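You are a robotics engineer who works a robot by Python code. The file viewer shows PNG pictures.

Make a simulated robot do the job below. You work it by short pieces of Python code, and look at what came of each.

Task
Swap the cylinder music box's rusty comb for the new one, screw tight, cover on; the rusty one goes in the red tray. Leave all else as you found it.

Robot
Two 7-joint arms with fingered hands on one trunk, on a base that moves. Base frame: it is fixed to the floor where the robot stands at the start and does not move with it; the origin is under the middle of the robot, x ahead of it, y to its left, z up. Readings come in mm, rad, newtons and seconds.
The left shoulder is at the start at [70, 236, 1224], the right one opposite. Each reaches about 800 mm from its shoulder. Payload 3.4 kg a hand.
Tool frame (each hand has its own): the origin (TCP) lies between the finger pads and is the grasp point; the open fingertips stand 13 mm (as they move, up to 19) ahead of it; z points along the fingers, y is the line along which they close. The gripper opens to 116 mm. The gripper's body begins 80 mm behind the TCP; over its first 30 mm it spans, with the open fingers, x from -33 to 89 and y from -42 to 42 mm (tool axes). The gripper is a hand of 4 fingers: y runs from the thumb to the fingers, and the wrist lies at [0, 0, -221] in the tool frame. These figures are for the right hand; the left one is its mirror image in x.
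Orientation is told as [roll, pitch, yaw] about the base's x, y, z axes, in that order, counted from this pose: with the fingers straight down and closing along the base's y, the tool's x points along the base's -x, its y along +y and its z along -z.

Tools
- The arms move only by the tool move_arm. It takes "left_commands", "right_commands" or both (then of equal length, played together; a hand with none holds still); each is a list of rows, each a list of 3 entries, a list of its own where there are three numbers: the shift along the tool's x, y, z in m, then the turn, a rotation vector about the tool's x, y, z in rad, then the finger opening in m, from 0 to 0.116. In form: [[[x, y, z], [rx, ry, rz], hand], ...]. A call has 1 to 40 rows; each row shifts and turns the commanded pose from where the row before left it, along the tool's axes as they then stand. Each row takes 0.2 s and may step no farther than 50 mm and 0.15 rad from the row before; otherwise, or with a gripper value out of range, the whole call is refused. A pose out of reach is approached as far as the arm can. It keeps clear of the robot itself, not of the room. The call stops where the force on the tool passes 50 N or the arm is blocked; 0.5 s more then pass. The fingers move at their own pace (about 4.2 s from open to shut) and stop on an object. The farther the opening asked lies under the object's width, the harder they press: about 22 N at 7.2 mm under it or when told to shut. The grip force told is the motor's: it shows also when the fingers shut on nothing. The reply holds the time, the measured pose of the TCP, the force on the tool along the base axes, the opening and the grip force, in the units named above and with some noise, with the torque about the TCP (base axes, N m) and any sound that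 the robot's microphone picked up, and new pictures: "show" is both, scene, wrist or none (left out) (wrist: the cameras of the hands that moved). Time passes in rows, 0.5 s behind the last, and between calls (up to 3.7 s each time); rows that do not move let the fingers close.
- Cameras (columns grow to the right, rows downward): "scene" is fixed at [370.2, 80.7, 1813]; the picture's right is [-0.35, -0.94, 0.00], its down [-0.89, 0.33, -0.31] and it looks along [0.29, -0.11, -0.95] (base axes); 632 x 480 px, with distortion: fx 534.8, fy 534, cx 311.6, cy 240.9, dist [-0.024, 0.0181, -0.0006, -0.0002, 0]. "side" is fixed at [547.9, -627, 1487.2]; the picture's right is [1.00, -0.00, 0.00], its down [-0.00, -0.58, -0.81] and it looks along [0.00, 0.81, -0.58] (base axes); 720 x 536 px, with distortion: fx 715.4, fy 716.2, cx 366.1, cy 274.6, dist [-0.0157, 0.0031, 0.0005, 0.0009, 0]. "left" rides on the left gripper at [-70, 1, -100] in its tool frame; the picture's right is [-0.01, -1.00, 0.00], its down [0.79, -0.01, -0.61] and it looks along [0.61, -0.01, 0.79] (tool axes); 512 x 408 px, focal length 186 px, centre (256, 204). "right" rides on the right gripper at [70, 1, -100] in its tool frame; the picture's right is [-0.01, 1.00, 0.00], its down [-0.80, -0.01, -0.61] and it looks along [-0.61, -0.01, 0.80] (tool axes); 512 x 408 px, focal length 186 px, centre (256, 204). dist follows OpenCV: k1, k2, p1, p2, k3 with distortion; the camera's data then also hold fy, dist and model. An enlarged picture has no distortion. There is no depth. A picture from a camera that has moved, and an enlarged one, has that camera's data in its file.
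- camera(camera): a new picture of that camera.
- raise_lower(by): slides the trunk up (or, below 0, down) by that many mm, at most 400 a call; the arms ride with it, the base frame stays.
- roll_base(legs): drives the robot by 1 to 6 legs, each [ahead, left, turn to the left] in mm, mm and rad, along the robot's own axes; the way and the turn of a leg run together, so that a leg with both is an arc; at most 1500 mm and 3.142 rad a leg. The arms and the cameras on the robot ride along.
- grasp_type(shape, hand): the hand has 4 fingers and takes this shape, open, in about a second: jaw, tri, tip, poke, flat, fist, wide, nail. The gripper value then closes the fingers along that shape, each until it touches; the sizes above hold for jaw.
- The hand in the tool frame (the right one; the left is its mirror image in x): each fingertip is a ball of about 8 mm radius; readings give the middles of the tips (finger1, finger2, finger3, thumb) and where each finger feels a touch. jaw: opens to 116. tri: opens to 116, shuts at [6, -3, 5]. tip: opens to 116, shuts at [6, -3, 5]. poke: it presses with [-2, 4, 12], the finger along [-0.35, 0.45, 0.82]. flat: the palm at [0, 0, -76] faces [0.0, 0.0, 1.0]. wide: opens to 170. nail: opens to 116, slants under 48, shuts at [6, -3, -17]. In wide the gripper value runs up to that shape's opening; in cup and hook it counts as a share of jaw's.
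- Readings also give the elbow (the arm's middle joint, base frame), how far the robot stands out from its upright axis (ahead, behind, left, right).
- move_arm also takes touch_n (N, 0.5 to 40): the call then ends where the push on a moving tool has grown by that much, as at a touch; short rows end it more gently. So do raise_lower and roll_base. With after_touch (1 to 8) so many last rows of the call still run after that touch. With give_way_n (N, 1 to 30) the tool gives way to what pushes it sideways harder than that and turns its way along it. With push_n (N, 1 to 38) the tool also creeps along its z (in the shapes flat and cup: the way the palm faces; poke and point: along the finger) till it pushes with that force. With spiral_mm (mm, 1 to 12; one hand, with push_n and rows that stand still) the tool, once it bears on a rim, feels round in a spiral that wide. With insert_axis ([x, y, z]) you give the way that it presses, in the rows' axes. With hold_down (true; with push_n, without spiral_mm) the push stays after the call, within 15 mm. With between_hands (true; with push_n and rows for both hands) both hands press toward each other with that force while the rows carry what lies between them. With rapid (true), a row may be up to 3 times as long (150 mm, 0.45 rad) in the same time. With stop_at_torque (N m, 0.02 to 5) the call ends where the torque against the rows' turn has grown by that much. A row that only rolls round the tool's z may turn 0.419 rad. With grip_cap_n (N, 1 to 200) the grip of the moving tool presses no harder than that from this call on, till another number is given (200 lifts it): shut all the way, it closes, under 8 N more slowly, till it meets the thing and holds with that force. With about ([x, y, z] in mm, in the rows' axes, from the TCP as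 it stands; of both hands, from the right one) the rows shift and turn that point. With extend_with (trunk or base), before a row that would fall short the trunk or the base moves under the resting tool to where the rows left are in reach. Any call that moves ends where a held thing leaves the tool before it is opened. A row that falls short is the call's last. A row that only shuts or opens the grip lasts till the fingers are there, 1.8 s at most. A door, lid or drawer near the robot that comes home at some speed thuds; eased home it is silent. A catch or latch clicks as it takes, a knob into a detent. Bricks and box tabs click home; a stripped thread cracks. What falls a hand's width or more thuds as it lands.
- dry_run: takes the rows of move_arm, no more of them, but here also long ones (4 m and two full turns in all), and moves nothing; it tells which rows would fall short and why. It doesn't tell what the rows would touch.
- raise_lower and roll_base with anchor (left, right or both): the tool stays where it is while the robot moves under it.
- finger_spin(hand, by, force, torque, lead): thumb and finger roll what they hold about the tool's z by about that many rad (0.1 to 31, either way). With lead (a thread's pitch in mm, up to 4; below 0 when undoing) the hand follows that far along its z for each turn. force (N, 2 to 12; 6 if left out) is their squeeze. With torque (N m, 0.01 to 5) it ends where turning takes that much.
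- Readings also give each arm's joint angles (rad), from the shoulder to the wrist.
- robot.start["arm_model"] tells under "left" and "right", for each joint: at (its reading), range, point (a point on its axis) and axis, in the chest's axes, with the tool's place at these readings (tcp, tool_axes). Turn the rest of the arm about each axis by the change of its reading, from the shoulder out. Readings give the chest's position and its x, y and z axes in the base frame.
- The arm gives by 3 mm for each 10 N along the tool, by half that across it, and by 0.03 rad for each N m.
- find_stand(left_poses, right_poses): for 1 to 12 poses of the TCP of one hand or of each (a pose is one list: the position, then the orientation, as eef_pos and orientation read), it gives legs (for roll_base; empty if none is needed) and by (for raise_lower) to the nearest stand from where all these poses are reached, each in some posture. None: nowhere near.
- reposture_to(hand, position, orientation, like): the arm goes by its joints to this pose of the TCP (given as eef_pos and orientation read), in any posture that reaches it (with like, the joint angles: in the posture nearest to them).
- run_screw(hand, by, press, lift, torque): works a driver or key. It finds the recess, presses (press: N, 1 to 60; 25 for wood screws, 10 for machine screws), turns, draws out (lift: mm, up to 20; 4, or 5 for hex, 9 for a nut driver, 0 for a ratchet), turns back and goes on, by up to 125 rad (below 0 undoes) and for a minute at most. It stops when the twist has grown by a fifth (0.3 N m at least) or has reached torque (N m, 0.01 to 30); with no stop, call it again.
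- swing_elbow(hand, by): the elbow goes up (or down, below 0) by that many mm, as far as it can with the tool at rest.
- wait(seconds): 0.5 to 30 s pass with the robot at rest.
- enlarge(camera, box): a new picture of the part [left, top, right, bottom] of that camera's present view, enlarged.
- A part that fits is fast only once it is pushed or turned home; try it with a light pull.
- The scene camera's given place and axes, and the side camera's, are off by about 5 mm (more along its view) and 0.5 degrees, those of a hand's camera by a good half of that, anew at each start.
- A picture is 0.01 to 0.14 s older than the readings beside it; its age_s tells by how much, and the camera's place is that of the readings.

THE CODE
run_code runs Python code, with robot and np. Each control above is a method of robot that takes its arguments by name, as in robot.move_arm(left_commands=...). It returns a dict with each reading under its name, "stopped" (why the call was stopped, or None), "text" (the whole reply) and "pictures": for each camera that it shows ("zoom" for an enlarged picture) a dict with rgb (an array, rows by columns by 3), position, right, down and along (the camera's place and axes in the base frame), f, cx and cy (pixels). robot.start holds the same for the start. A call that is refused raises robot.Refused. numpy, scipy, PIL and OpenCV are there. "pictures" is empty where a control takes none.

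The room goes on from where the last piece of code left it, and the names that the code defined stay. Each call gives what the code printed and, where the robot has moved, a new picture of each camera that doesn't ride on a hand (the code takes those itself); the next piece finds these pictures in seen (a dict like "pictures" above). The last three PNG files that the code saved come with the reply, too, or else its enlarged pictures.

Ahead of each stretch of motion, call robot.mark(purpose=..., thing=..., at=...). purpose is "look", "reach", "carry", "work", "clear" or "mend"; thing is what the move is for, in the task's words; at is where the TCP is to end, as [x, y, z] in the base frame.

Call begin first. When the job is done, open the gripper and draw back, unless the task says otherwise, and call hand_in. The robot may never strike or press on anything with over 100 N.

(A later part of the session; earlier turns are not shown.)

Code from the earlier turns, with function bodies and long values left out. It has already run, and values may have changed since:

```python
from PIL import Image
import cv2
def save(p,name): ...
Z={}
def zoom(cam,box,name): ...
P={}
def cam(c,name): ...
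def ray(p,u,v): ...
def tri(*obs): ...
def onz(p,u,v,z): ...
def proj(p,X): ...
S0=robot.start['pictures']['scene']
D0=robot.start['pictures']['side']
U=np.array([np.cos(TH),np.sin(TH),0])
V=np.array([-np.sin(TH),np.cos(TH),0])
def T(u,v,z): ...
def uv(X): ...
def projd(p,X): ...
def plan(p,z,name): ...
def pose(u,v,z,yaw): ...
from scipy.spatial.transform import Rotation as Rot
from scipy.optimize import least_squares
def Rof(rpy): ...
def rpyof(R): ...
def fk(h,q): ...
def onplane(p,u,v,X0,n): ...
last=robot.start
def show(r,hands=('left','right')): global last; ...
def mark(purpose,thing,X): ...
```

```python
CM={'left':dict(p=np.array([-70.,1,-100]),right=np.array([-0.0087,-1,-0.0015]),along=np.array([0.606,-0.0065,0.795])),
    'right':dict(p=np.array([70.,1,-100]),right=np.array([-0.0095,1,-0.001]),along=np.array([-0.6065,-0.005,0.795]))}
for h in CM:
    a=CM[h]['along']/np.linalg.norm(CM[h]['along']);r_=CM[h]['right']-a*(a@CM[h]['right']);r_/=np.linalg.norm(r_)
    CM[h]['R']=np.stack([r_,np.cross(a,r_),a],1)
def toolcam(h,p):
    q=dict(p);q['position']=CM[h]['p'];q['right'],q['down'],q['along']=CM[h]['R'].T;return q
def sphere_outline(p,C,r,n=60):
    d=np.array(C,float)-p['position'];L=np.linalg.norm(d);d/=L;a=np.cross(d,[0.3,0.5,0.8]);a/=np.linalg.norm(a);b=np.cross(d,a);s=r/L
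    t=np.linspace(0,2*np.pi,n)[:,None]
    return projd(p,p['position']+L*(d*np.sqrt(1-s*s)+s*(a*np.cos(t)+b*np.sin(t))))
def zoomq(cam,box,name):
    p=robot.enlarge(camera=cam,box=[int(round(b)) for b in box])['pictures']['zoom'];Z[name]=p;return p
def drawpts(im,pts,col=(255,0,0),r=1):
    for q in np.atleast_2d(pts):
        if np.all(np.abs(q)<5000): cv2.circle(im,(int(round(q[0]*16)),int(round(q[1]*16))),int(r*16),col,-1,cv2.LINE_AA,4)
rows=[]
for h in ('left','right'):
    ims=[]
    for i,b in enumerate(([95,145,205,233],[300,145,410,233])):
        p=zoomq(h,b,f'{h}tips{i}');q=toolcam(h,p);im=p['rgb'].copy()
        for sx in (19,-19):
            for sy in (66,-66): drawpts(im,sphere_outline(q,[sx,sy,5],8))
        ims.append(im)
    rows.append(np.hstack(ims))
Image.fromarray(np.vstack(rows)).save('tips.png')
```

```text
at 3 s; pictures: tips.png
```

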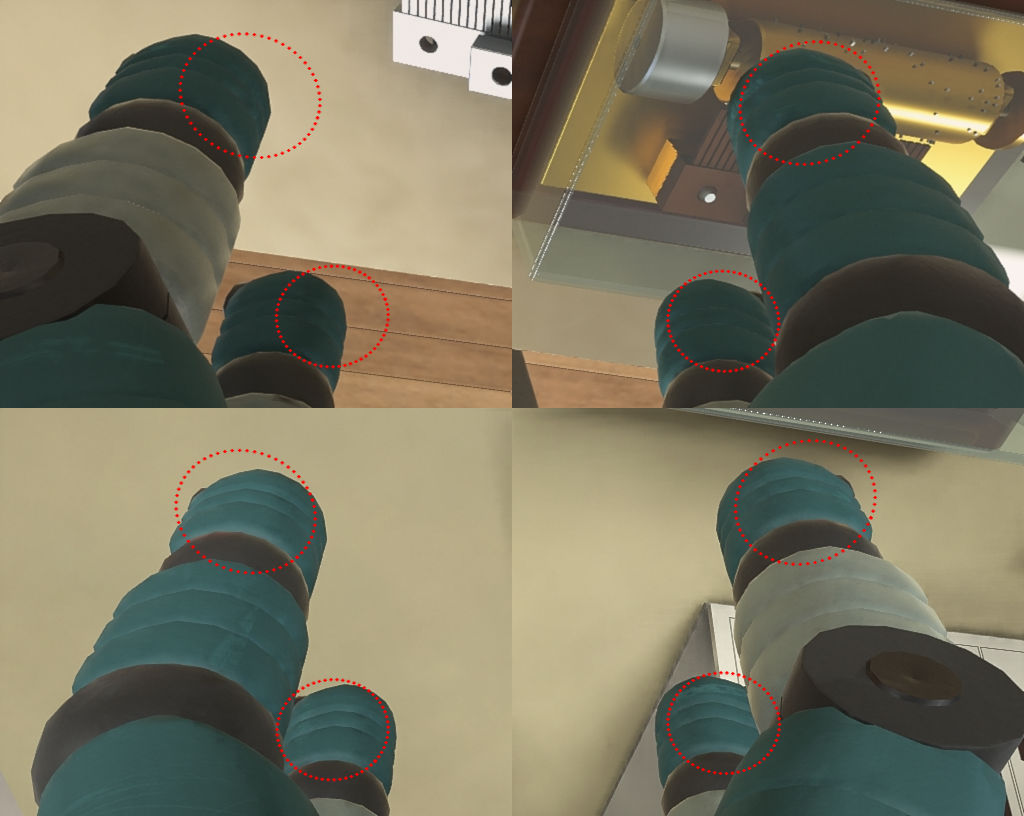

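```python
Z['S0']=S0;Z['D0']=D0
for k in P: Z[k]=P[k]
SHOT={}  # picture -> (camera, shot id)
def shot(camname,sid,*names):
    for n in names: SHOT[n]=(camname,sid)
shot('scene',None,'S0','sheet','box','drivers','sheet2','bar','comb_s','tray','dtop','s1comb')
shot('side',None,'D0','sbox','scomb','ssheet','comb_d','sstand')
shot('left','l0','l0','lcomb');shot('right','r0','r0','rbox')
shot('left','l1','l1','l1comb','l1blk','l1box');shot('right','r1','r1','r1drv','r1box','r1bar','r1cov','r1blk')
OBS={
'screw':[('comb_s',325,285),('comb_d',229,262),('rbox',362,161),('r1box',299,156)],
'pinL':[('comb_s',221,373),('comb_d',175,206),('r1box',367,170),('l1box',168,258)],
'pinR':[('comb_s',418,234),('comb_d',278,412),('rbox',314,157),('r1box',165,129)],
'cNR':[('box',535,188),('sbox',298,388),('r1cov',148,59)],
'cFR':[('box',395,23),('sbox',568,320),('rbox',255,268),('l1box',489,181),('r1cov',66,296)],
'cFL':[('box',109,218),('sbox',386,43),('l1box',147,113),('r1blk',205,112)],
'cNL':[('box',246,394),('sbox',160,88),('l1box',63,306),('r1cov',481,132)],
'blk':[('sheet',408,378),('scomb',573,292),('l1blk',236,199),('r1blk',271,221)],
'blkFL':[('scomb',605,250),('l1blk',146,40),('r1blk',285,308)],
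'blkFR':[('scomb',651,317),('l1blk',365,93),('r1blk',133,286)],
'blkNR':[('scomb',540,338),('l1blk',318,344),('r1blk',256,126)],
'blkNL':[('scomb',497,269),('l1blk',116,300),('r1blk',416,153)],
'nC':[('lcomb',246.5,218.5),('scomb',122,225),('s1comb',309.5,267),('l1comb',242.5,281.5)],
'nL':[('lcomb',139,255.5),('scomb',104,201.5),('s1comb',199.5,348),('l1comb',135,235)],
'nR':[('lcomb',371.5,190),('scomb',141,304.5),('s1comb',431.5,202),('l1comb',367.5,288)],
'nNL':[('lcomb',108,317),('scomb',70,184),('s1comb',170,418),('l1comb',83,260)],
'nNR':[('lcomb',431,229),('scomb',118,333),('s1comb',507,209),('l1comb',411,332)],
'nFL':[('lcomb',77,217),('scomb',124,178),('s1comb',127,341),('l1comb',83,186)],
'nFR':[('lcomb',415,122),('scomb',178,325),('s1comb',461,135),('l1comb',421,262)],
'nbFL':[('lcomb',189,184),('s1comb',246,261),('l1comb',198,238)],
'nbFR':[('lcomb',286,157),('s1comb',335,205),('l1comb',294,259),('scomb',153,242)],
'nbNR':[('lcomb',305,253),('s1comb',375,273),('l1comb',286,322),('scomb',104,249)],
'nbNL':[('lcomb',212,279),('s1comb',285,330),('l1comb',194,302),('scomb',89,209)],
'ntL':[('lcomb',50,93),('s1comb',90,251),('l1comb',97,101),('scomb',186,177)],
'stNLt':[('drivers',181,364),('sstand',430,136),('r1drv',340,99)],
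'stNLb':[('drivers',180,429),('sstand',331,401),('rbox',267,285),('r1drv',328,39)],
'stNRb':[('drivers',321,336),('rbox',176,300),('r1drv',187,23)],
'stNRt':[('bar',569,334),('r1drv',179,84)],
'stFLt':[('drivers',105,277),('r1drv',318,173)],
'sthole':[('bar',265,350),('r1bar',231,128),('rbox',236,370)],
'plus':[('dtop',306,164),('r1drv',258,363.5)],
'green':[('bar',333,300),('r1bar',253,204)],
}
SIL=[]
def sil(h,name,C,pts):
    for q in pts: SIL.append((h,name,np.array(C,float),q))
sil('left','lefttips0',(-19,66,5),[(195,34),(220,39),(245,54),(265,80)])
sil('left','lefttips0',(19,66,5),[(298,270),(320,275),(340,293),(346,320)])
sil('left','lefttips1',(-19,-66,5),[(291,48),(265,53),(238,70),(219,98)])
sil('left','lefttips1',(19,-66,5),[(192,280),(168,286),(148,305),(143,330)])
sil('right','righttips0',(19,-66,5),[(258,61),(290,70),(315,94),(324,115)])
sil('right','righttips0',(-19,-66,5),[(346,276),(370,282),(390,301),(395,326)])
sil('right','righttips1',(19,66,5),[(273,49),(243,56),(218,78),(206,105)])
sil('right','righttips1',(-19,66,5),[(192,267),(168,273),(150,290),(144,312)])
CAMS=['scene','side','left','right'];ERR={c:np.zeros(6) for c in CAMS};SERR={}
def corr(p,e):
    R=np.stack([p['right'],p['down'],p['along']],1);q=dict(p);q['position']=p['position']+R@e[:3]
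    q['right'],q['down'],q['along']=(R@Rot.from_rotvec(e[3:]/1000).as_matrix()).T;return q
def C(n):
    c,s=SHOT[n];return corr(Z[n],ERR[c]+SERR.get(s,0))
def TC(h,n): return corr(toolcam(h,Z[n]),ERR[h])
PT={}
def bundle(sp=0.5,sr=1.2,verbose=True):
    sids=sorted({SHOT[o[0]][1] for v in OBS.values() for o in v}-{None});names=list(OBS)
    pics=sorted({o[0] for v in OBS.values() for o in v})
    x0=np.concatenate([ERR[c] for c in CAMS]+[SERR.get(s,np.zeros(6)) for s in sids]+[PT.get(n,tri(*[(Z[a],u,v) for a,u,v in OBS[n]])[0]) for n in names])
    def unpack(x):
        for i,c in enumerate(CAMS):ERR[c]=x[6*i:6*i+6].copy()
        for i,s in enumerate(sids):SERR[s]=x[24+6*i:30+6*i].copy()
        k=24+6*len(sids)
        for i,n in enumerate(names):PT[n]=x[k+3*i:k+3*i+3].copy()
    lab=[]
    def f(x):
        unpack(x);res=[];cc={n:C(n) for n in pics};lab.clear()
        for n in names:
            for a,u,v in OBS[n]:
                s=2.5 if n[0]=='c' else 1.3
                res+=list((projd(cc[a],PT[n])-[u,v])/s);lab.extend([(n,a)]*2)
        tc={}
        for h,n,Cc,q in SIL:
            if n not in tc: tc[n]=TC(h,n)
            o,d=ray(tc[n],*q);res.append((np.linalg.norm(np.cross(Cc-o,d))-8)/0.5);lab.append((n,q))
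        for c in CAMS: res+=list(ERR[c]/(np.array([5,5,8,9,9,9])*(1 if c in('scene','side') else .6)))
        for s in sids: res+=list(SERR[s]/np.array([sp]*3+[sr]*3))
        return np.array(res)
    s=least_squares(f,x0,loss='soft_l1',f_scale=2);res=f(s.x)
    if verbose:
        print('cost',s.cost,'n',len(res),len(x0));print(ERR);print(SERR)
        print([(lab[i],round(res[i],1)) for i in range(len(lab)) if abs(res[i])>2])
bundle()
for n in PT: print(n,PT[n],uv(PT[n]))
```

```text
cost 30.400483398506864 n 304 144
{'scene': array([  1.08,   4.56, -16.67,  -3.49,   2.81,  -7.41]), 'side': array([ 0.9 ,  2.94, -4.18,  3.87,  0.17,  2.26]), 'left': array([ 3.17, -1.7 ,  4.56, -2.31,  5.9 , -4.13]), 'right': array([ 0.45, -1.05, -4.17, -1.07,  0.29,  2.27])}
{'l0': array([-0.02, -0.09, -0.14,  0.33, -0.02, -0.07]), 'l1': array([ 0.01,  0.07,  0.14, -0.26,  0.2 ,  0.01]), 'r0': array([ 0.19,  0.02, -0.02,  0.26,  0.41, -0.04]), 'r1': array([-0.11, -0.05,  0.  , -0.09, -0.3 ,  0.  ])}
[]
screw [618.03 -98.7  936.05] [ -3.74  -0.06 936.05]
pinL [609.45 -69.72 922.82] [ -3.94  30.15 922.82]
pinR [ 626.32 -127.68  923.03] [ -3.81 -30.21 923.03]
cNR [ 615.05 -196.57  948.27] [-33.74 -93.27 948.27]
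cFR [ 726.64 -163.54  948.67] [ 82.64 -92.48 948.67]
cFL [674.99  15.18 948.44] [ 82.58  93.55 948.44]
cNL [562.98 -18.14 948.44] [-34.28  92.6  948.44]
blk [684.85 128.99 878.75] [123.61 200.16 878.75]
blkFL [698.13 153.29 878.63] [143.11 219.82 878.63]
blkFR [709.12 115.39 879.02] [143.15 180.37 879.02]
blkNR [671.32 104.21 878.82] [103.73 180.1  878.82]
blkNL [660.35 142.41 878.42] [103.79 219.85 878.42]
nC [530.93 155.72 888.51] [-16.87 268.53 888.51]
nL [524.21 185.01 876.59] [-15.2  298.53 876.59]
nR [537.5  126.42 876.76] [-18.68 238.55 876.76]
nNL [511.68 195.31 876.94] [-24.38 311.9  876.94]
nNR [530.37 111.35 876.49] [-29.7  226.05 876.49]
nFL [531.21 199.64 876.3 ] [ -4.41 310.65 876.3 ]
nFR [549.91 115.99 875.68] [ -9.65 225.09 875.68]
nbFL [536.94 168.75 888.24] [ -7.48 279.38 888.24]
nbFR [542.01 146.04 888.01] [ -8.9  256.16 888.01]
nbNR [524.84 142.38 888.24] [-26.42 257.4  888.24]
nbNL [519.58 165.11 888.31] [-25.16 280.69 888.31]
ntL [553.33 201.76 875.13] [ 17.43 306.55 875.13]
stNLt [ 886.8  -118.3   928.91] [249.06 -93.43 928.91]
stNLb [ 886.77 -118.57  859.24] [248.95 -93.68 859.24]
stNRb [ 917.28 -218.18  859.52] [ 250.64 -197.85  859.52]
stNRt [ 917.88 -218.12  928.37] [ 251.23 -197.96  928.37]
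stFLt [952.91 -97.41 928.98] [318.37 -91.69 928.98]
sthole [ 935.6  -157.74  928.53] [ 285.01 -144.86  928.53]
plus [ 937.74 -156.97 1084.66] [ 287.28 -144.71 1084.66]
green [ 916.65 -163.88  967.25] [ 265.1  -145.51  967.25]
at 3 s; pictures: none, as the robot has not moved
```

```python
print('knob',[uv(tri((C('comb_s'),264,143),(C('comb_d'),368,106),(C('r1box'),322,297))[0])])
kc=T(24.3,0.1,0)
for n,qs in (('comb_d',[(308,106),(428,106),(305,142),(424,142),(326,190),(396,190)]),):
    nn=kc-C(n)['position'];nn[2]=0;nn/=np.linalg.norm(nn)
    print([uv(onplane(C(n),a,b,kc,nn)) for a,b in qs])
mark('reach','music box cover',T(24.3,0,970))
r=robot.grasp_type(shape='tri',hand='left');show(r,['left']);print(r['left_fingertips'])
cam('left','l2')
R=Rof(r['left_orientation']);p=P['l2'];print(p['position'],P['l1']['position'],R.T@(p['position']-r['left_eef_pos']),1000*p['along'],1000*P['l1']['along'])
```

```text
knob [array([ 23.9 ,  -0.04, 972.19])]
[array([ 13.62,   5.35, 969.87]), array([ 34.98,  -5.15, 973.64]), array([ 13.63,   5.34, 959.86]), array([ 34.98,  -5.15, 963.71]), array([ 18.21,   3.09, 947.11]), array([ 30.9 ,  -3.14, 949.46])]
t 3.6 stopped None
left uvz [  65.01  197.1  1094.1 ] {'eef_pos': [629.4, 109.8, 1094.1], 'orientation': [0.0, 0.004, 0.453], 'ft_force': [-0.5, 0.3, -0.6], 'torque': [0.0, 0.0, 0.03], 'gripper_width': 116.1, 'grasp_force': 0.1, 'joint angles': [1.44, 0.606, -1.133, 1.82, -1.588, 1.95, -0.384], 'elbow': [398.3, 280.6, 1202.5]}
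[[-19.3, 66.3, 4.4], [18.9, 66.5, 4.6], [18.1, -66.0, 4.2], [-19.0, -65.5, 5.6]]
[ 693.2  140.2 1192.7] [ 694.7  139.9 1192. ] [-70.28  -0.59 -98.88] [-544.7 -271.8 -793.4] [-546.2 -269.8 -793. ]
at 4 s; pictures: scene, side, l2.png
```

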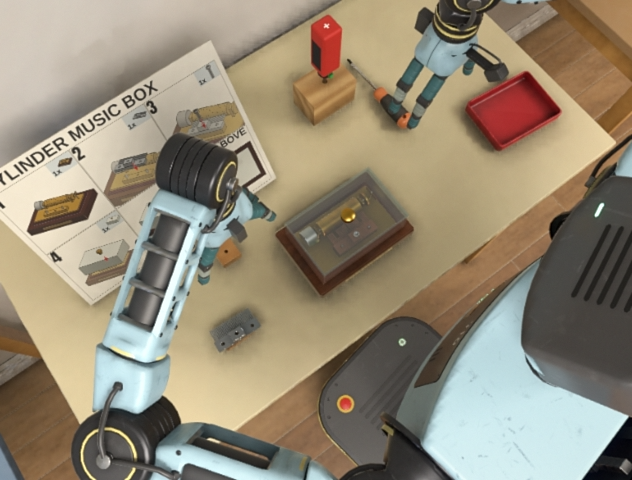

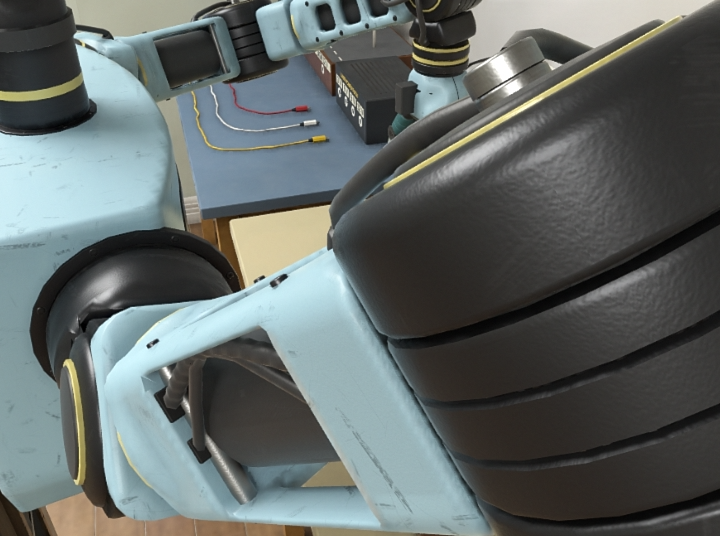

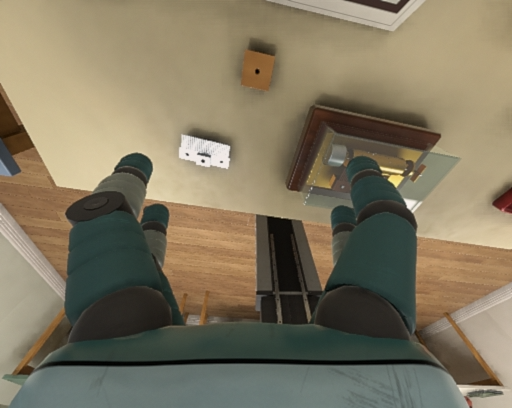

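```python
from scipy.spatial.transform import Slerp
from scipy.ndimage import gaussian_filter1d
def Ryaw(deg): return Rof([0,0,np.radians(deg)])
CMD={}
def meas(h,r=None):
    r=r or last; return np.array(r[h+'_eef_pos'],float),Rof(r[h+'_orientation'])
def campose(h,p):
    Rc=np.stack([p['right'],p['down'],p['along']],1);R=Rot.from_matrix(Rc@CM[h]['R'].T).as_matrix();return p['position']-R@CM[h]['p'],R
def avgpose(ps): return np.mean([p for p,R in ps],0),Rot.from_matrix(np.array([R for p,R in ps])).mean().as_matrix()
def path(start,wps,step=40,rstep=0.13,n=None,blend=25):
    pts=[start]+list(wps);X=[];Q=[]
    for (a,Ra),(b,Rb) in zip(pts[:-1],pts[1:]):
        ang=Rot.from_matrix(Ra.T@Rb).magnitude();L=max(np.linalg.norm(b-a),ang/rstep*step,1e-3);m=max(int(L*4),4)
        t=np.arange(m)/m;X+=list(a+(b-a)*t[:,None]);Q+=list(Slerp([0,1],Rot.from_matrix([Ra,Rb]))(t).as_quat())
    X.append(pts[-1][0]);Q.append(Rot.from_matrix(pts[-1][1]).as_quat());X=np.array(X);Q=np.array(Q)
    for i in range(1,len(Q)):
        if Q[i]@Q[i-1]<0:Q[i]*=-1
    Y=np.hstack([X,Q])
    if len(wps)>1 and blend>0:
        k=min(int(blend*8),len(Y)-1);Yp=np.vstack([2*Y[0]-Y[k:0:-1],Y,2*Y[-1]-Y[-2:-k-2:-1]]);Y=gaussian_filter1d(Yp,k/4,axis=0)[k:-k]
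    RR=Rot.from_quat(Y[:,3:]);ds=np.maximum(np.linalg.norm(np.diff(Y[:,:3],axis=0),axis=1)/step,(RR[:-1].inv()*RR[1:]).magnitude()/rstep)+1e-9
    s=np.r_[0,np.cumsum(ds)];nmin=int(np.ceil(s[-1]+1.0)) if s[-1]>0.5 else 1;n=max(n or 0,nmin)
    while True:
        i=np.arange(n);w=np.minimum(np.minimum(i+1,n-i)/3.,1);w/=w.sum()
        if w.max()*s[-1]<=1.05:break
        n+=1
    si=np.minimum(np.cumsum(w)*s[-1],s[-1]);sl=Slerp(s,RR)
    return [(np.array([np.interp(x,s,Y[:,j]) for j in range(3)]),sl(x).as_matrix()) for x in si]
def torows(start,poses,g):
    rows=[];p,R=start
    for i,(q,Rq) in enumerate(poses):
        gi=g[i] if hasattr(g,'__len__') else g
        rows.append([[float(x) for x in R.T@(q-p)/1000],[float(x) for x in Rot.from_matrix(R.T@Rq).as_rotvec()],gi/1000]);p,R=q,Rq
    return rows
GR={'left':116,'right':116}
def go(h,wps,g=None,still=0,dry=False,step=40,rstep=0.13,n=None,blend=25,**kw):
    g=GR[h] if g is None else g
    ps=path(CMD[h],wps,step,rstep,n,blend) if wps else [];ps=ps+[ps[-1] if ps else CMD[h]]*still
    rows=torows(CMD[h],ps,g)
    if dry: print(len(rows),robot.dry_run(**{h+'_commands':rows})['text']);return
    r=robot.move_arm(**{h+'_commands':rows},**kw);GR[h]=g;show(r,[h]);m=meas(h)
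    print('rows',len(rows),'err uvz',uv(m[0])-uv(ps[-1][0]),'rot',1000*Rot.from_matrix(m[1]@ps[-1][1].T).as_rotvec(),'tips',r[h+'_fingertips'])
    CMD[h]=ps[-1] if not r['stopped'] else m
    return r
CMD['left']=avgpose([meas('left'),campose('left',P['l1']),campose('left',P['l2']),(np.array([631.4,108.2,1093.2]),Rof([0.002,0.004,0.453]))])
CMD['right']=avgpose([meas('right'),campose('right',P['r1']),(np.array([745.9,-257.1,1126.2]),Rof([0.001,0.003,0.452]))])
Rk=Ryaw(16);K=T(24.1,0,970)-Rk@np.array([-6,-3,0])
mark('reach','music box cover',K)
r=go('left',[(K+[0,0,45]+20*V,Rk),(K+[0,0,30],Rk)],g=52,n=11)
cam('left','l3')
```

```text
t 7.0 stopped None
left uvz [  16.66    3.62 1000.7 ] {'eef_pos': [636.6, -89.5, 1000.7], 'orientation': [-0.004, 0.001, 0.285], 'ft_force': [-0.1, 0.6, 0.0], 'torque': [0.0, -0.03, 0.02], 'gripper_width': 51.2, 'grasp_force': 0.1, 'joint angles': [1.478, 0.129, -1.492, 1.749, -1.651, 1.648, -0.127], 'elbow': [486.6, 177.7, 1202.2]}
{"left joints allow a turn about the tool's z of": [2.793, -3.142]}
rows 11 err uvz [-1.45  0.61  0.7 ] rot [-4.12 -0.15  5.75] tips [[-18.5, 32.3, 5.3], [19.3, 32.7, 5.1], [19.3, -33.2, 5.3], [-19.0, -34.0, 5.2]]
at 7 s; pictures: scene, side, l3.png
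```

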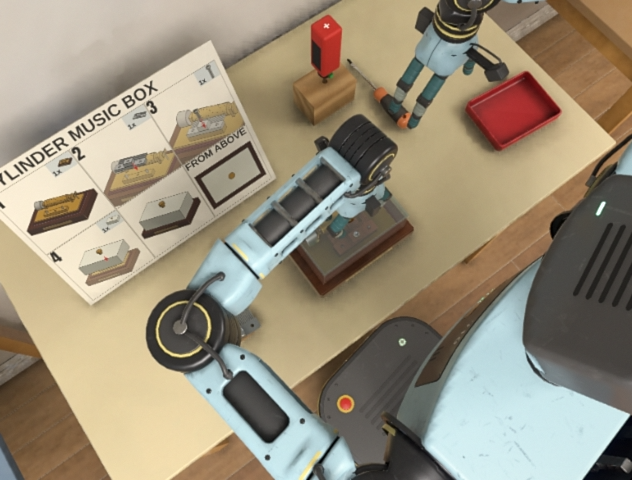

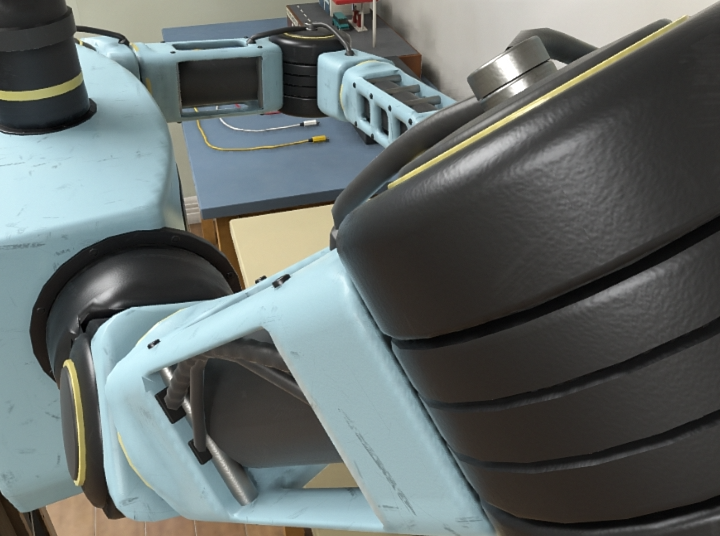

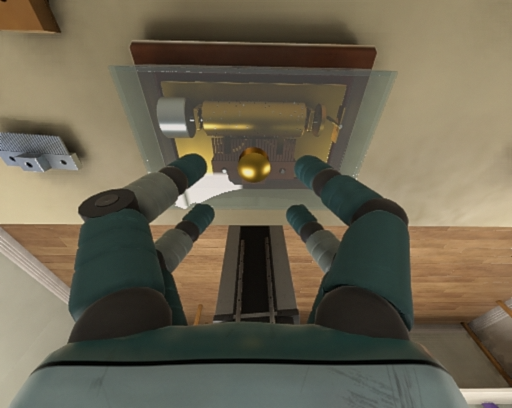

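```python
zoom('left',[190,95,320,195],'l3box');shot('left','l3','l3','l3box')
r=go('left',[(K+[0,0,19],Rk)],g=31,n=4)
cam('left','l4');print(r['text'])
```

```text
t 8.3 stopped None
left uvz [ 17.73   2.27 990.6 ] {'eef_pos': [638.0, -90.5, 990.6], 'orientation': [-0.004, 0.001, 0.285], 'ft_force': [0.0, -0.8, 0.2], 'torque': [0.0, -0.03, -0.02], 'gripper_width': 29.2, 'grasp_force': 0.1, 'joint angles': [1.461, 0.129, -1.513, 1.744, -1.672, 1.628, -0.131], 'elbow': [487.0, 174.5, 1193.4]}
{"left joints allow a turn about the tool's z of": [2.793, -3.142]}
rows 4 err uvz [-0.38 -0.74  1.6 ] rot [-4.12 -0.15  5.75] tips [[-19.3, 23.3, 5.1], [18.1, 23.5, 5.0], [19.0, -22.6, 5.6], [-19.0, -22.9, 4.7]]
t: 8.3
left_eef_pos: [638.0, -90.5, 990.6]
left_orientation: [-0.004, 0.001, 0.285]
left_ft_force: [0.0, -0.8, 0.2]
left_torque: [0.0, -0.03, -0.02]
left_gripper_width: 29.2
left_grasp_force: 0.1
left_shape: tri
left_fingertips: [[-19.3, 23.3, 5.1], [18.1, 23.5, 5.0], [19.0, -22.6, 5.6], [-19.0, -22.9, 4.7]]
left_joint angles: [1.461, 0.129, -1.513, 1.744, -1.672, 1.628, -0.131]
left_elbow: [487.0, 174.5, 1193.4]
right_eef_pos: [743.7, -256.9, 1126.3]
right_orientation: [0.001, 0.001, 0.452]
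right_ft_force: [-0.6, 1.0, -0.3]
right_torque: [-0.01, 0.0, -0.01]
right_gripper_width: 115.6
right_grasp_force: 0.0
right_shape: jaw
right_fingertips: [[18.8, 65.9, 4.8], [-19.0, 65.8, 4.3], [-19.2, -65.4, 4.9], [18.5, -66.1, 5.4]]
right_joint angles: [-0.234, 2.299, 0.436, 2.096, -0.894, 1.326, 2.262]
right_elbow: [597.8, -516.4, 1403.3]
left joints allow a turn about the tool's z of: [2.793, -3.142]
trunk travel left (down, up): [-730.0, 210.0]
robot x, y, heading: [282.6, -191.4, 0.45]
stands out: [459.0, 263.0, 302.0, 511.0]
chest position: [286.6, -191.7, 1222.9]
chest axes: [[0.8992, 0.4376, -0.0024], [-0.4376, 0.8992, 0.0012], [0.0027, 0.0, 1.0]]
at 8 s; pictures: scene, side, l3box.png, l4.png
```

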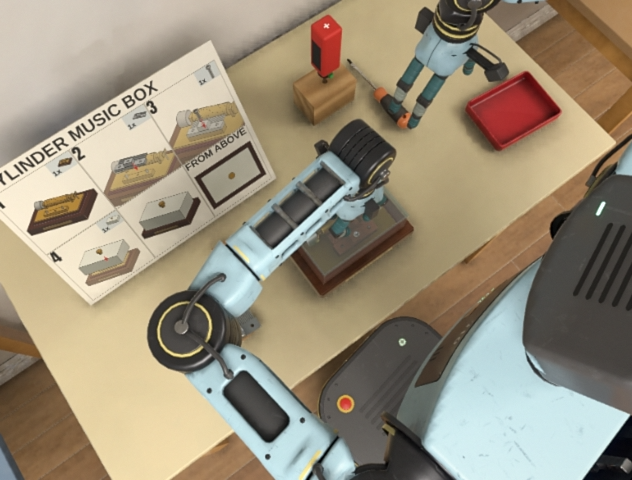

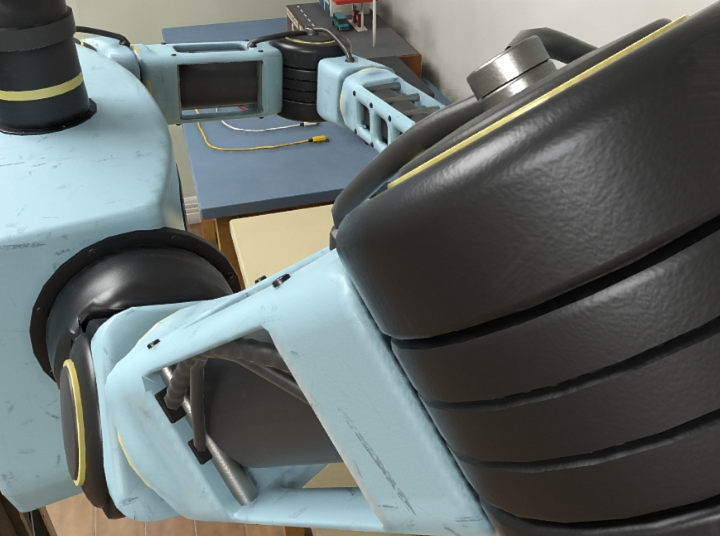

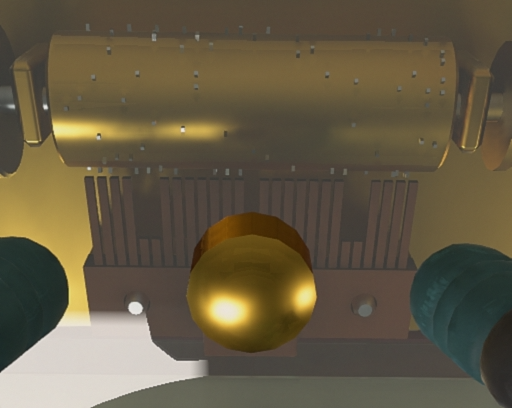

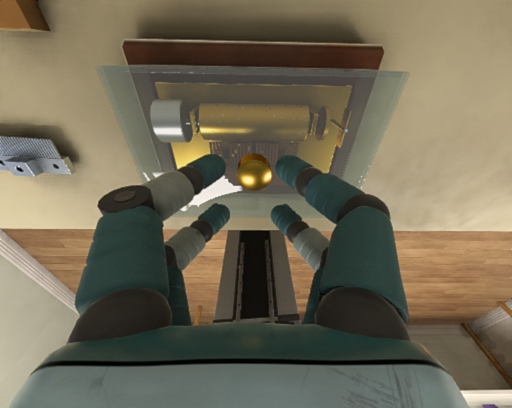

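```python
def circle(Cc,r,n=48,a=U,b=V):
    t=np.linspace(0,2*np.pi,n)[:,None];return np.array(Cc)+r*(np.cos(t)*a+np.sin(t)*b)
p=zoomq('left',[195,125,315,220],'l4k');shot('left','l4','l4','l4k')
OBS['pinL'].append(('l3box',135.5,308));OBS['pinR'].append(('l3box',366,309.5))
bundle()
im=p['rgb'].copy();q=C('l4k')
drawpts(im,projd(q,circle(T(24.1,0,971.8),12)));drawpts(im,projd(q,circle(T(24.1,0,961.8),12)),(0,255,0))
for t in last['left_fingertips']: drawpts(im,sphere_outline(TC('left','l4k'),t,8))
Image.fromarray(im).save('o.png')
for n in ('screw','pinL','pinR'):print(uv(PT[n]))
print(uv(campose('left',P['l4'])[0]),rpyof(campose('left',P['l4'])[1]),uv(campose('left',P['l3'])[0]),rpyof(campose('left',P['l3'])[1]))
```

```text
cost 32.08810833463261 n 314 150
{'scene': array([  0.91,   3.96, -16.56,  -4.32,   3.32,  -7.03]), 'side': array([ 0.57,  2.7 , -3.72,  3.91,  0.2 ,  2.84]), 'left': array([ 3.17, -1.86,  4.55, -3.43,  5.82, -3.69]), 'right': array([ 0.42, -0.98, -4.34, -0.31,  0.51,  2.79])}
{'l0': array([ 0.04, -0.01, -0.16,  0.26,  0.02, -0.02]), 'l1': array([-0.02,  0.3 ,  0.19, -0.68,  0.18, -0.03]), 'r0': array([ 0.2 ,  0.08, -0.04,  0.08,  0.43,  0.01]), 'r1': array([-0.02, -0.14, -0.14,  0.15, -0.22,  0.07]), 'l3': array([ 0.03, -0.54, -0.02,  0.54,  0.01,  0.1 ])}
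[]
[ -4.2   -0.02 936.57]
[ -4.46  30.17 923.44]
[ -4.3  -30.18 923.59]
[ 16.65   2.69 988.6 ] [-0.    0.    0.28] [  16.66    2.27 1001.51] [-0.    0.    0.28]
at 8 s; pictures: o.png
```

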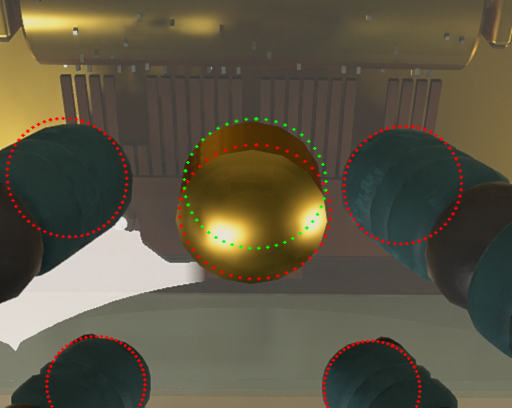

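```python
np.set_printoptions(precision=3)
K=CMD['left'][0]-12.2*U-2.5*V+[0,0,-18.5]
mark('reach','music box cover knob',K)
r=go('left',[(K+[0,0,10],Rk),(K,Rk)],step=10,blend=5)
r=go('left',[],g=12,still=5)
cam('left','l5');print(r['text'][:900])
```

```text
t 9.5 stopped None
left uvz [  3.599   0.21  970.9  ] {'eef_pos': [625.0, -96.4, 970.9], 'orientation': [-0.002, 0.002, 0.276], 'ft_force': [-0.2, 0.3, 0.5], 'torque': [0.0, 0.01, -0.02], 'gripper_width': 30.0, 'grasp_force': 0.1, 'joint angles': [1.433, 0.129, -1.55, 1.778, -1.705, 1.599, -0.103], 'elbow': [483.5, 174.5, 1189.0]}
{"left joints allow a turn about the tool's z of": [2.793, -3.142]}
rows 4 err uvz [-2.306 -0.3    0.4  ] rot [-2.472  1.375 -3.251] tips [[-18.9, 23.7, 4.9], [18.4, 25.0, 5.4], [19.0, -22.6, 5.6], [-19.0, -22.9, 4.7]]
t 11.7 stopped None
left uvz [  3.627   0.306 970.7  ] {'eef_pos': [625.0, -96.3, 970.7], 'orientation': [-0.002, 0.002, 0.276], 'ft_force': [0.3, 0.4, -0.2], 'torque': [0.03, -0.02, 0.0], 'gripper_width': 16.1, 'grasp_force': 14.3, 'joint angles': [1.431, 0.129, -1.55, 1.778, -1.707, 1.599, -0.103], 'elbow': [483.5, 174.5, 1189.0]}
{'left_mean force': [-0.19, -0.23, 0.16], 'left_touch': [[-19.6, 12.8, 4.8], None, None, [-18.5, -10.8, 4.5]], 'right_mean force': [0.08, 0.05, -0.07], "left joints allow a turn about the tool's z of": [2.793, -3.142]}
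rows 5 err uvz [-2.278 -0.204  0.2  ] rot [-2.472  1.375 -3.251] tips [[-18.6, 17.3, 5.2], [18.6, 6.7, 0.7], [19.1, -4.9, 1.2], [-18.8, -15.6, 3.7]]
t: 11.7
left_eef_pos: [625.0, -96.3, 970.7]
left_orientation: [-0.002, 0.002, 0.276]
left_ft_force: [0.3, 0.4, -0.2]
left_mean force: [-0.19, -0.23, 0.16]
left_torque: [0.03, -0.02, 0.0]
left_gripper_width: 16.1
left_grasp_force: 14.3
left_shape: tri
left_fingertips: [[-18.6, 17.3, 5.2], [18.6, 6.7, 0.7], [19.1, -4.9, 1.2], [-18.8, -15.6, 3.7]]
left_touch: [[-19.6, 12.8, 4.8], -, -, [-18.5, -10.8, 4.5]]
left_joint angles: [1.431, 0.129, -1.55, 1.778, -1.707, 1.599, -0.103]
left_elbow: [483.5, 174.5, 1189.0]
right_eef_pos: [743.8, -256.9, 1126.2]
right_orientation: [0.001, 0.001, 0.452]
right_ft_force: [0.0, -1.6, 0.5]
right_mean force: [0.08, 0.05, -0.07]
right_torque: [-0.02, 0.01, -0.02]
right_gripper_width: 115.6
right_grasp_force: 0.0
right_shape: jaw
right_fingertips: [[18.8, 65.9, 4.8], [-19.0, 65.8, 4.3], [-19.2, -65.4, 4.9], [18.5, -66.1, 5.4]]
right_joint angles: [-0.234, 2.299,
at 12 s; pictures: scene, side, l5.png
```

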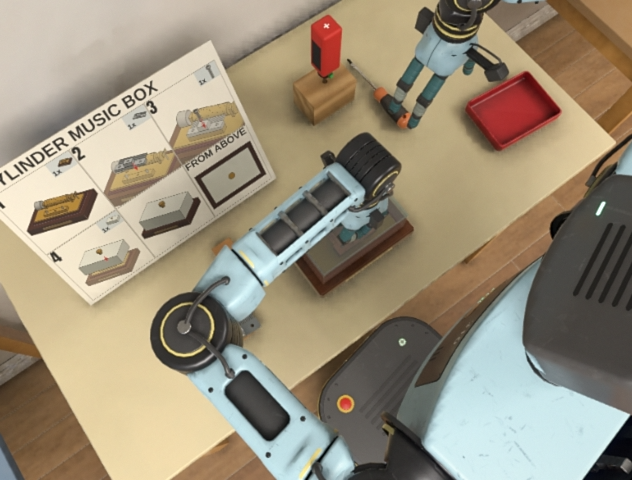

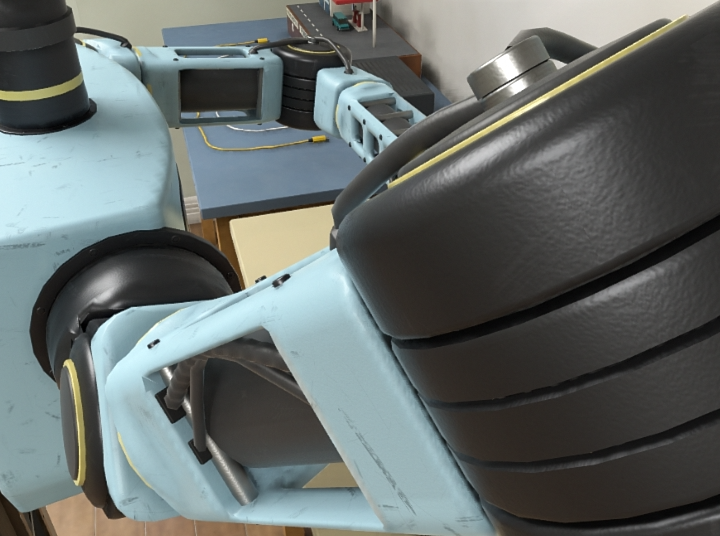

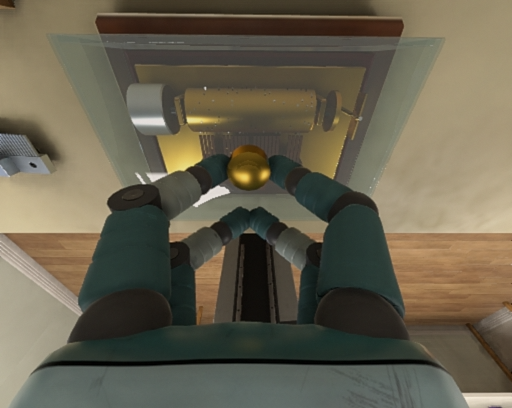

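```python
for i,b in enumerate(([30,0,190,130],[320,0,480,130],[170,100,330,230])): zoomq('left',b,f'l5z{i}');shot('left','l5',f'l5z{i}')
Kseat=(CMD['left'][0].copy(),Rk.copy());Kseat_meas=meas('left')
mark('carry','music box cover',T(10,440,945))
r=go('left',[(K+[0,0,22],Rk)],step=6)
cam('left','l6')
```

```text
t 13.3 stopped None
left uvz [  4.81    0.797 993.   ] {'eef_pos': [626.0, -95.5, 993.0], 'orientation': [-0.004, 0.002, 0.276], 'ft_force': [-0.2, 0.3, -1.9], 'torque': [-0.01, 0.06, -0.01], 'gripper_width': 16.1, 'grasp_force': 12.9, 'joint angles': [1.464, 0.131, -1.51, 1.789, -1.665, 1.635, -0.098], 'elbow': [486.0, 179.9, 1197.5]}
{'left_touch': [[-19.2, 12.9, 5.4], None, None, [-18.4, -11.1, 4.9]], "left joints allow a turn about the tool's z of": [2.793, -3.142]}
rows 6 err uvz [-1.095  0.287  0.5  ] rot [-4.395  0.827 -3.249] tips [[-18.6, 17.3, 5.2], [18.6, 6.7, 0.7], [19.1, -4.9, 1.2], [-19.9, -16.1, 5.2]]
at 13 s; pictures: scene, side, l6.png
```

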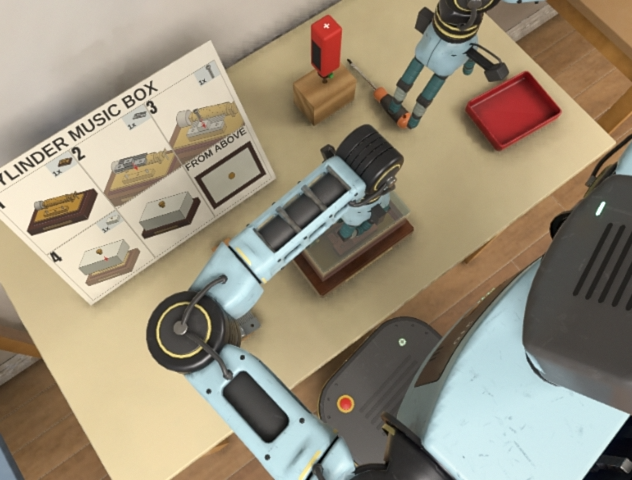

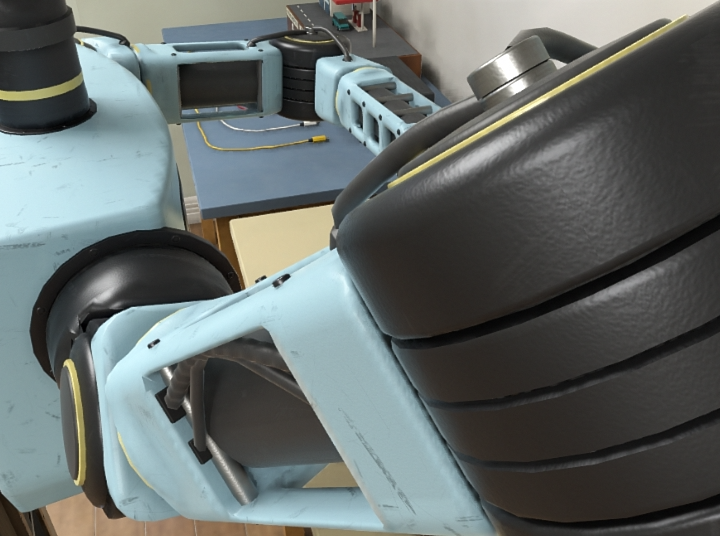

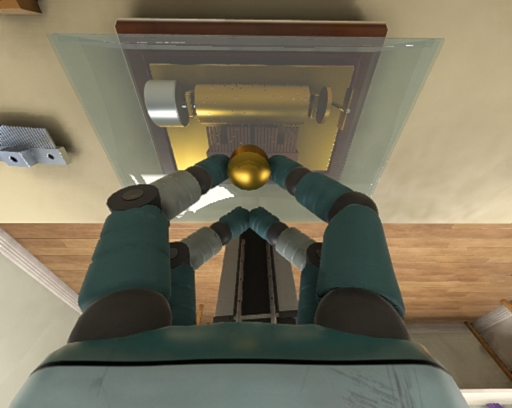

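```python
cb=onplane(C('sbox'),296,480,PT['cNR'],V);print('cover bottom',uv(cb),uv(onplane(C('sbox'),551,414,PT['cNR'],V)))
print('fly top',uv(tri((C('sbox'),456,328),(C('box'),406,109),(C('l1box'),381,227))[0]))
ZT=859.3; drop=cb[2]-ZT
Kp=T(61,425,K[2]-drop)
r=go('left',[(K+[0,0,100],Rk),(T(45,330,K[2]+85),Rk),(Kp+[0,0,70],Rk),(Kp+[0,0,9],Rk)],step=30,blend=15)
cam('left','l7')
```

```text
cover bottom [-32.803 -93.15  891.057] [ 83.188 -93.15  891.094]
fly top [ 43.513 -71.915 935.279]
t 18.7 stopped None
left uvz [ 61.459 423.882 947.6  ] {'eef_pos': [563.1, 326.7, 947.6], 'orientation': [-0.004, 0.002, 0.276], 'ft_force': [0.8, -0.5, -1.7], 'torque': [-0.04, 0.05, -0.02], 'gripper_width': 15.9, 'grasp_force': 12.3, 'joint angles': [1.351, 1.164, -1.459, 1.703, -1.667, 1.491, -1.21], 'elbow': [255.7, 325.9, 1197.2]}
{'left_touch': [[-18.4, 12.5, 4.8], None, None, [-18.7, -10.8, 5.4]], "left joints allow a turn about the tool's z of": [1.745, -4.189]}
rows 21 err uvz [ 0.459 -1.118 -0.143] rot [-4.395  0.827 -3.249] tips [[-18.6, 17.3, 5.2], [18.6, 6.7, 0.7], [19.1, -4.9, 1.2], [-19.9, -16.1, 5.2]]
at 19 s; pictures: scene, side, l7.png
```

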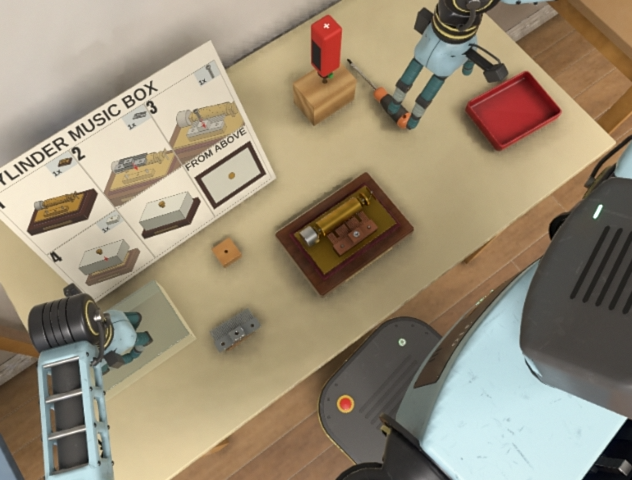

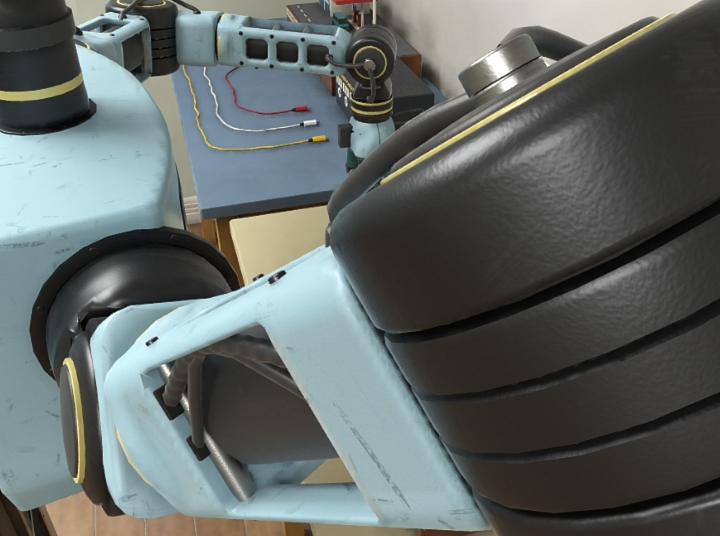

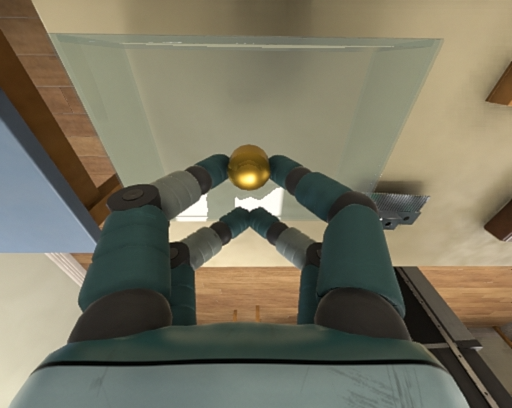

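```python
r=go('left',[(Kp+[0,0,-4],Rk)],step=2.5,touch_n=2.5)
zoom('scene',[320,205,390,260],'s2comb');shot('scene',None,'s2comb')
zoom('right',[350,55,440,125],'r2comb');shot('right','r2','r2comb')
```

```text
t 20.4 stopped stopped in row 6 (left hand): the force on the tool changed by as much as was asked; the commanded pose now lies on the row's line, as far along as the tool got
left uvz [ 59.525 424.752 939.8  ] {'eef_pos': [561.0, 327.0, 939.8], 'orientation': [-0.006, 0.0, 0.276], 'ft_force': [0.3, -0.9, 0.3], 'torque': [-0.01, 0.03, -0.03], 'gripper_width': 15.9, 'grasp_force': 12.6, 'joint angles': [1.335, 1.162, -1.464, 1.698, -1.674, 1.471, -1.213], 'elbow': [257.5, 323.5, 1194.1]}
{'left_touch': [[-18.9, 13.5, 6.2], None, None, [-19.6, -10.6, 5.0]], "left joints allow a turn about the tool's z of": [1.745, -4.189], 'stopped in row 6 (left hand)': "the force on the tool changed by as much as was asked; the commanded pose now lies on the row's line, as far along as the tool got"}
rows 7 err uvz [-1.475 -0.248  5.057] rot [-5.77  -1.644 -3.253] tips [[-18.6, 17.3, 5.2], [18.6, 6.7, 0.7], [19.1, -4.9, 1.2], [-19.9, -16.1, 5.2]]
at 20 s; pictures: scene, side, s2comb.png, r2comb.png
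```

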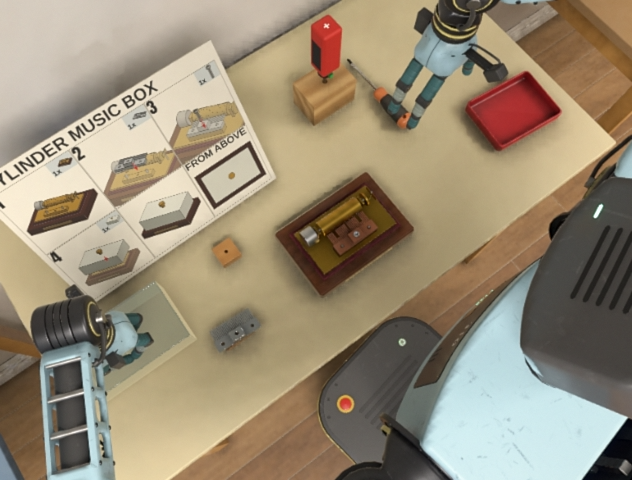

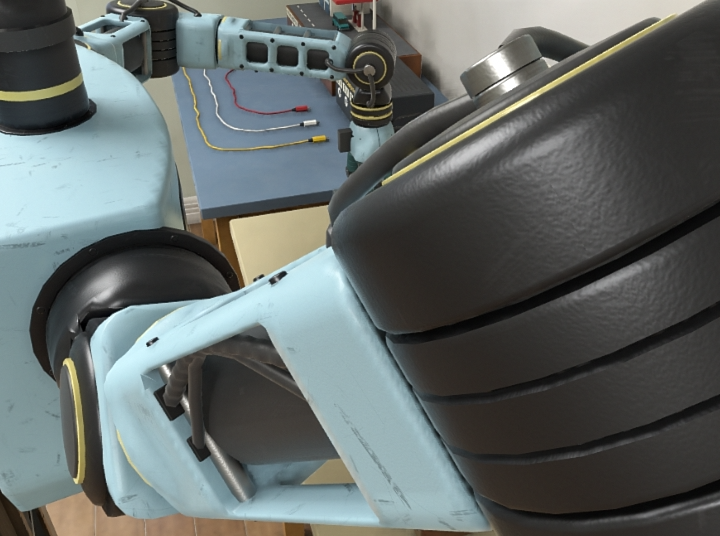

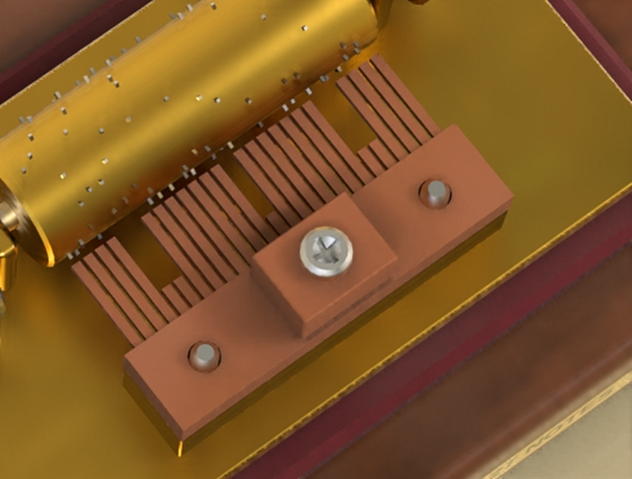

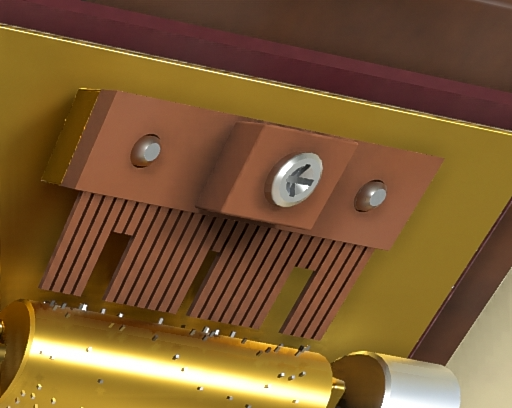

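```python
print('box shift',uv(onz(C('s2comb'),204.5,353,923.5)),uv(onz(C('comb_s'),221,373,923.5)),uv(onz(C('s2comb'),436.5,189,923.5)),uv(onz(C('comb_s'),418,234,923.5)))
Kput=np.array([*Kp[:2],939.3]);CMD['left']=(Kput.copy(),Rk)
mark('clear','music box cover',Kput+[0,0,45])
r=go('left',[],g=36,still=3)
zoomq('left',[170,100,330,230],'l8z2');cam('left','l8')
r=go('left',[(Kput+[0,0,45],Rk)],step=25)
Rd=Ryaw(17.4);Dp=T(286.3,-144.7,1112)
mark('reach','electric driver',T(286.3,-144.7,1012))
go('right',[(Dp+[0,0,14]-30*U,Rd),(Dp,Rd),(Dp-[0,0,104],Rd)],dry=True)
r=go('right',[(Dp+[0,0,14]-30*U,Rd),(Dp,Rd)],g=70,n=8)
cam('right','r3');zoom('right',[195,95,320,200],'r3z');shot('right','r3','r3','r3z')
```

```text
box shift [ -4.436  30.105 923.5  ] [ -4.46  30.33 923.5 ] [ -4.266 -30.147 923.5  ] [ -4.343 -30.105 923.5  ]
t 21.8 stopped None
left uvz [ 59.401 424.684 939.6  ] {'eef_pos': [560.9, 326.9, 939.6], 'orientation': [-0.004, 0.0, 0.276], 'ft_force': [0.0, 0.4, 0.6], 'torque': [-0.02, 0.0, -0.02], 'gripper_width': 35.5, 'grasp_force': 0.3, 'joint angles': [1.335, 1.162, -1.464, 1.698, -1.676, 1.471, -1.213], 'elbow': [257.5, 323.5, 1194.1]}
{'left_mean force': [0.08, -0.07, -0.12], 'right_mean force': [0.13, -0.06, -0.2], "left joints allow a turn about the tool's z of": [1.745, -4.189]}
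rows 3 err uvz [-1.599 -0.316  0.3  ] rot [-3.847 -1.096 -3.253] tips [[-19.3, 26.5, 4.1], [19.1, 24.6, 3.6], [19.4, -25.0, 5.0], [-18.9, -25.7, 5.2]]
t 23.0 stopped None
left uvz [ 59.625 426.18  986.1  ] {'eef_pos': [560.7, 328.4, 986.1], 'orientation': [-0.004, 0.0, 0.276], 'ft_force': [0.0, 0.3, 0.9], 'torque': [0.0, 0.02, 0.01], 'gripper_width': 35.6, 'grasp_force': 0.0, 'joint angles': [1.401, 1.178, -1.412, 1.723, -1.632, 1.58, -1.208], 'elbow': [252.3, 326.0, 1204.9]}
{"left joints allow a turn about the tool's z of": [1.745, -4.189]}
rows 3 err uvz [-1.375  1.18   1.8  ] rot [-3.847 -1.096 -3.253] tips [[-19.3, 26.5, 4.1], [19.1, 24.6, 3.6], [20.2, -25.9, 5.4], [-18.9, -25.7, 5.2]]
10 right hand would fall short: row 7 (row 7: joint 1, 2 at its end (1 is at the shoulder); short by 38.0 mm and 0.0 rad; another posture of the arm reaches the last pose; with extend_with the robot looks for a place from which the rows are in reach)
right fingertips at the last pose, as now bent (base frame): [[897.0, -100.0, 1004.0], [933.0, -89.0, 1004.0], [972.0, -215.0, 1004.0], [936.0, -226.0, 1004.0]]
t 25.0 stopped None
right uvz [ 261.45  -143.534 1121.1  ] {'eef_pos': [912.6, -163.0, 1121.1], 'orientation': [0.001, -0.001, 0.305], 'ft_force': [-0.2, -0.8, 0.5], 'torque': [0.02, 0.0, 0.02], 'gripper_width': 70.2, 'grasp_force': 0.0, 'joint angles': [-1.152, 2.552, 1.234, 1.115, -1.222, 1.637, 2.196], 'elbow': [707.9, -391.3, 1313.7]}
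{'right hand out of reach, approached as far as the arm can': 'row 7 (row 7: joint 1, 2 at its end (1 is at the shoulder); short by 13.0 mm and 0.0 rad)', "right joints allow a turn about the tool's z of": [0.698, -5.061]}
rows 8 err uvz [-24.85    1.166   9.1  ] rot [ 1.254 -0.654  1.313] tips [[18.9, 42.2, 4.7], [-19.6, 42.7, 4.7], [-18.8, -41.5, 5.3], [18.6, -42.9, 4.8]]
at 25 s; pictures: scene, side, l8.png, r3.png, r3z.png
```

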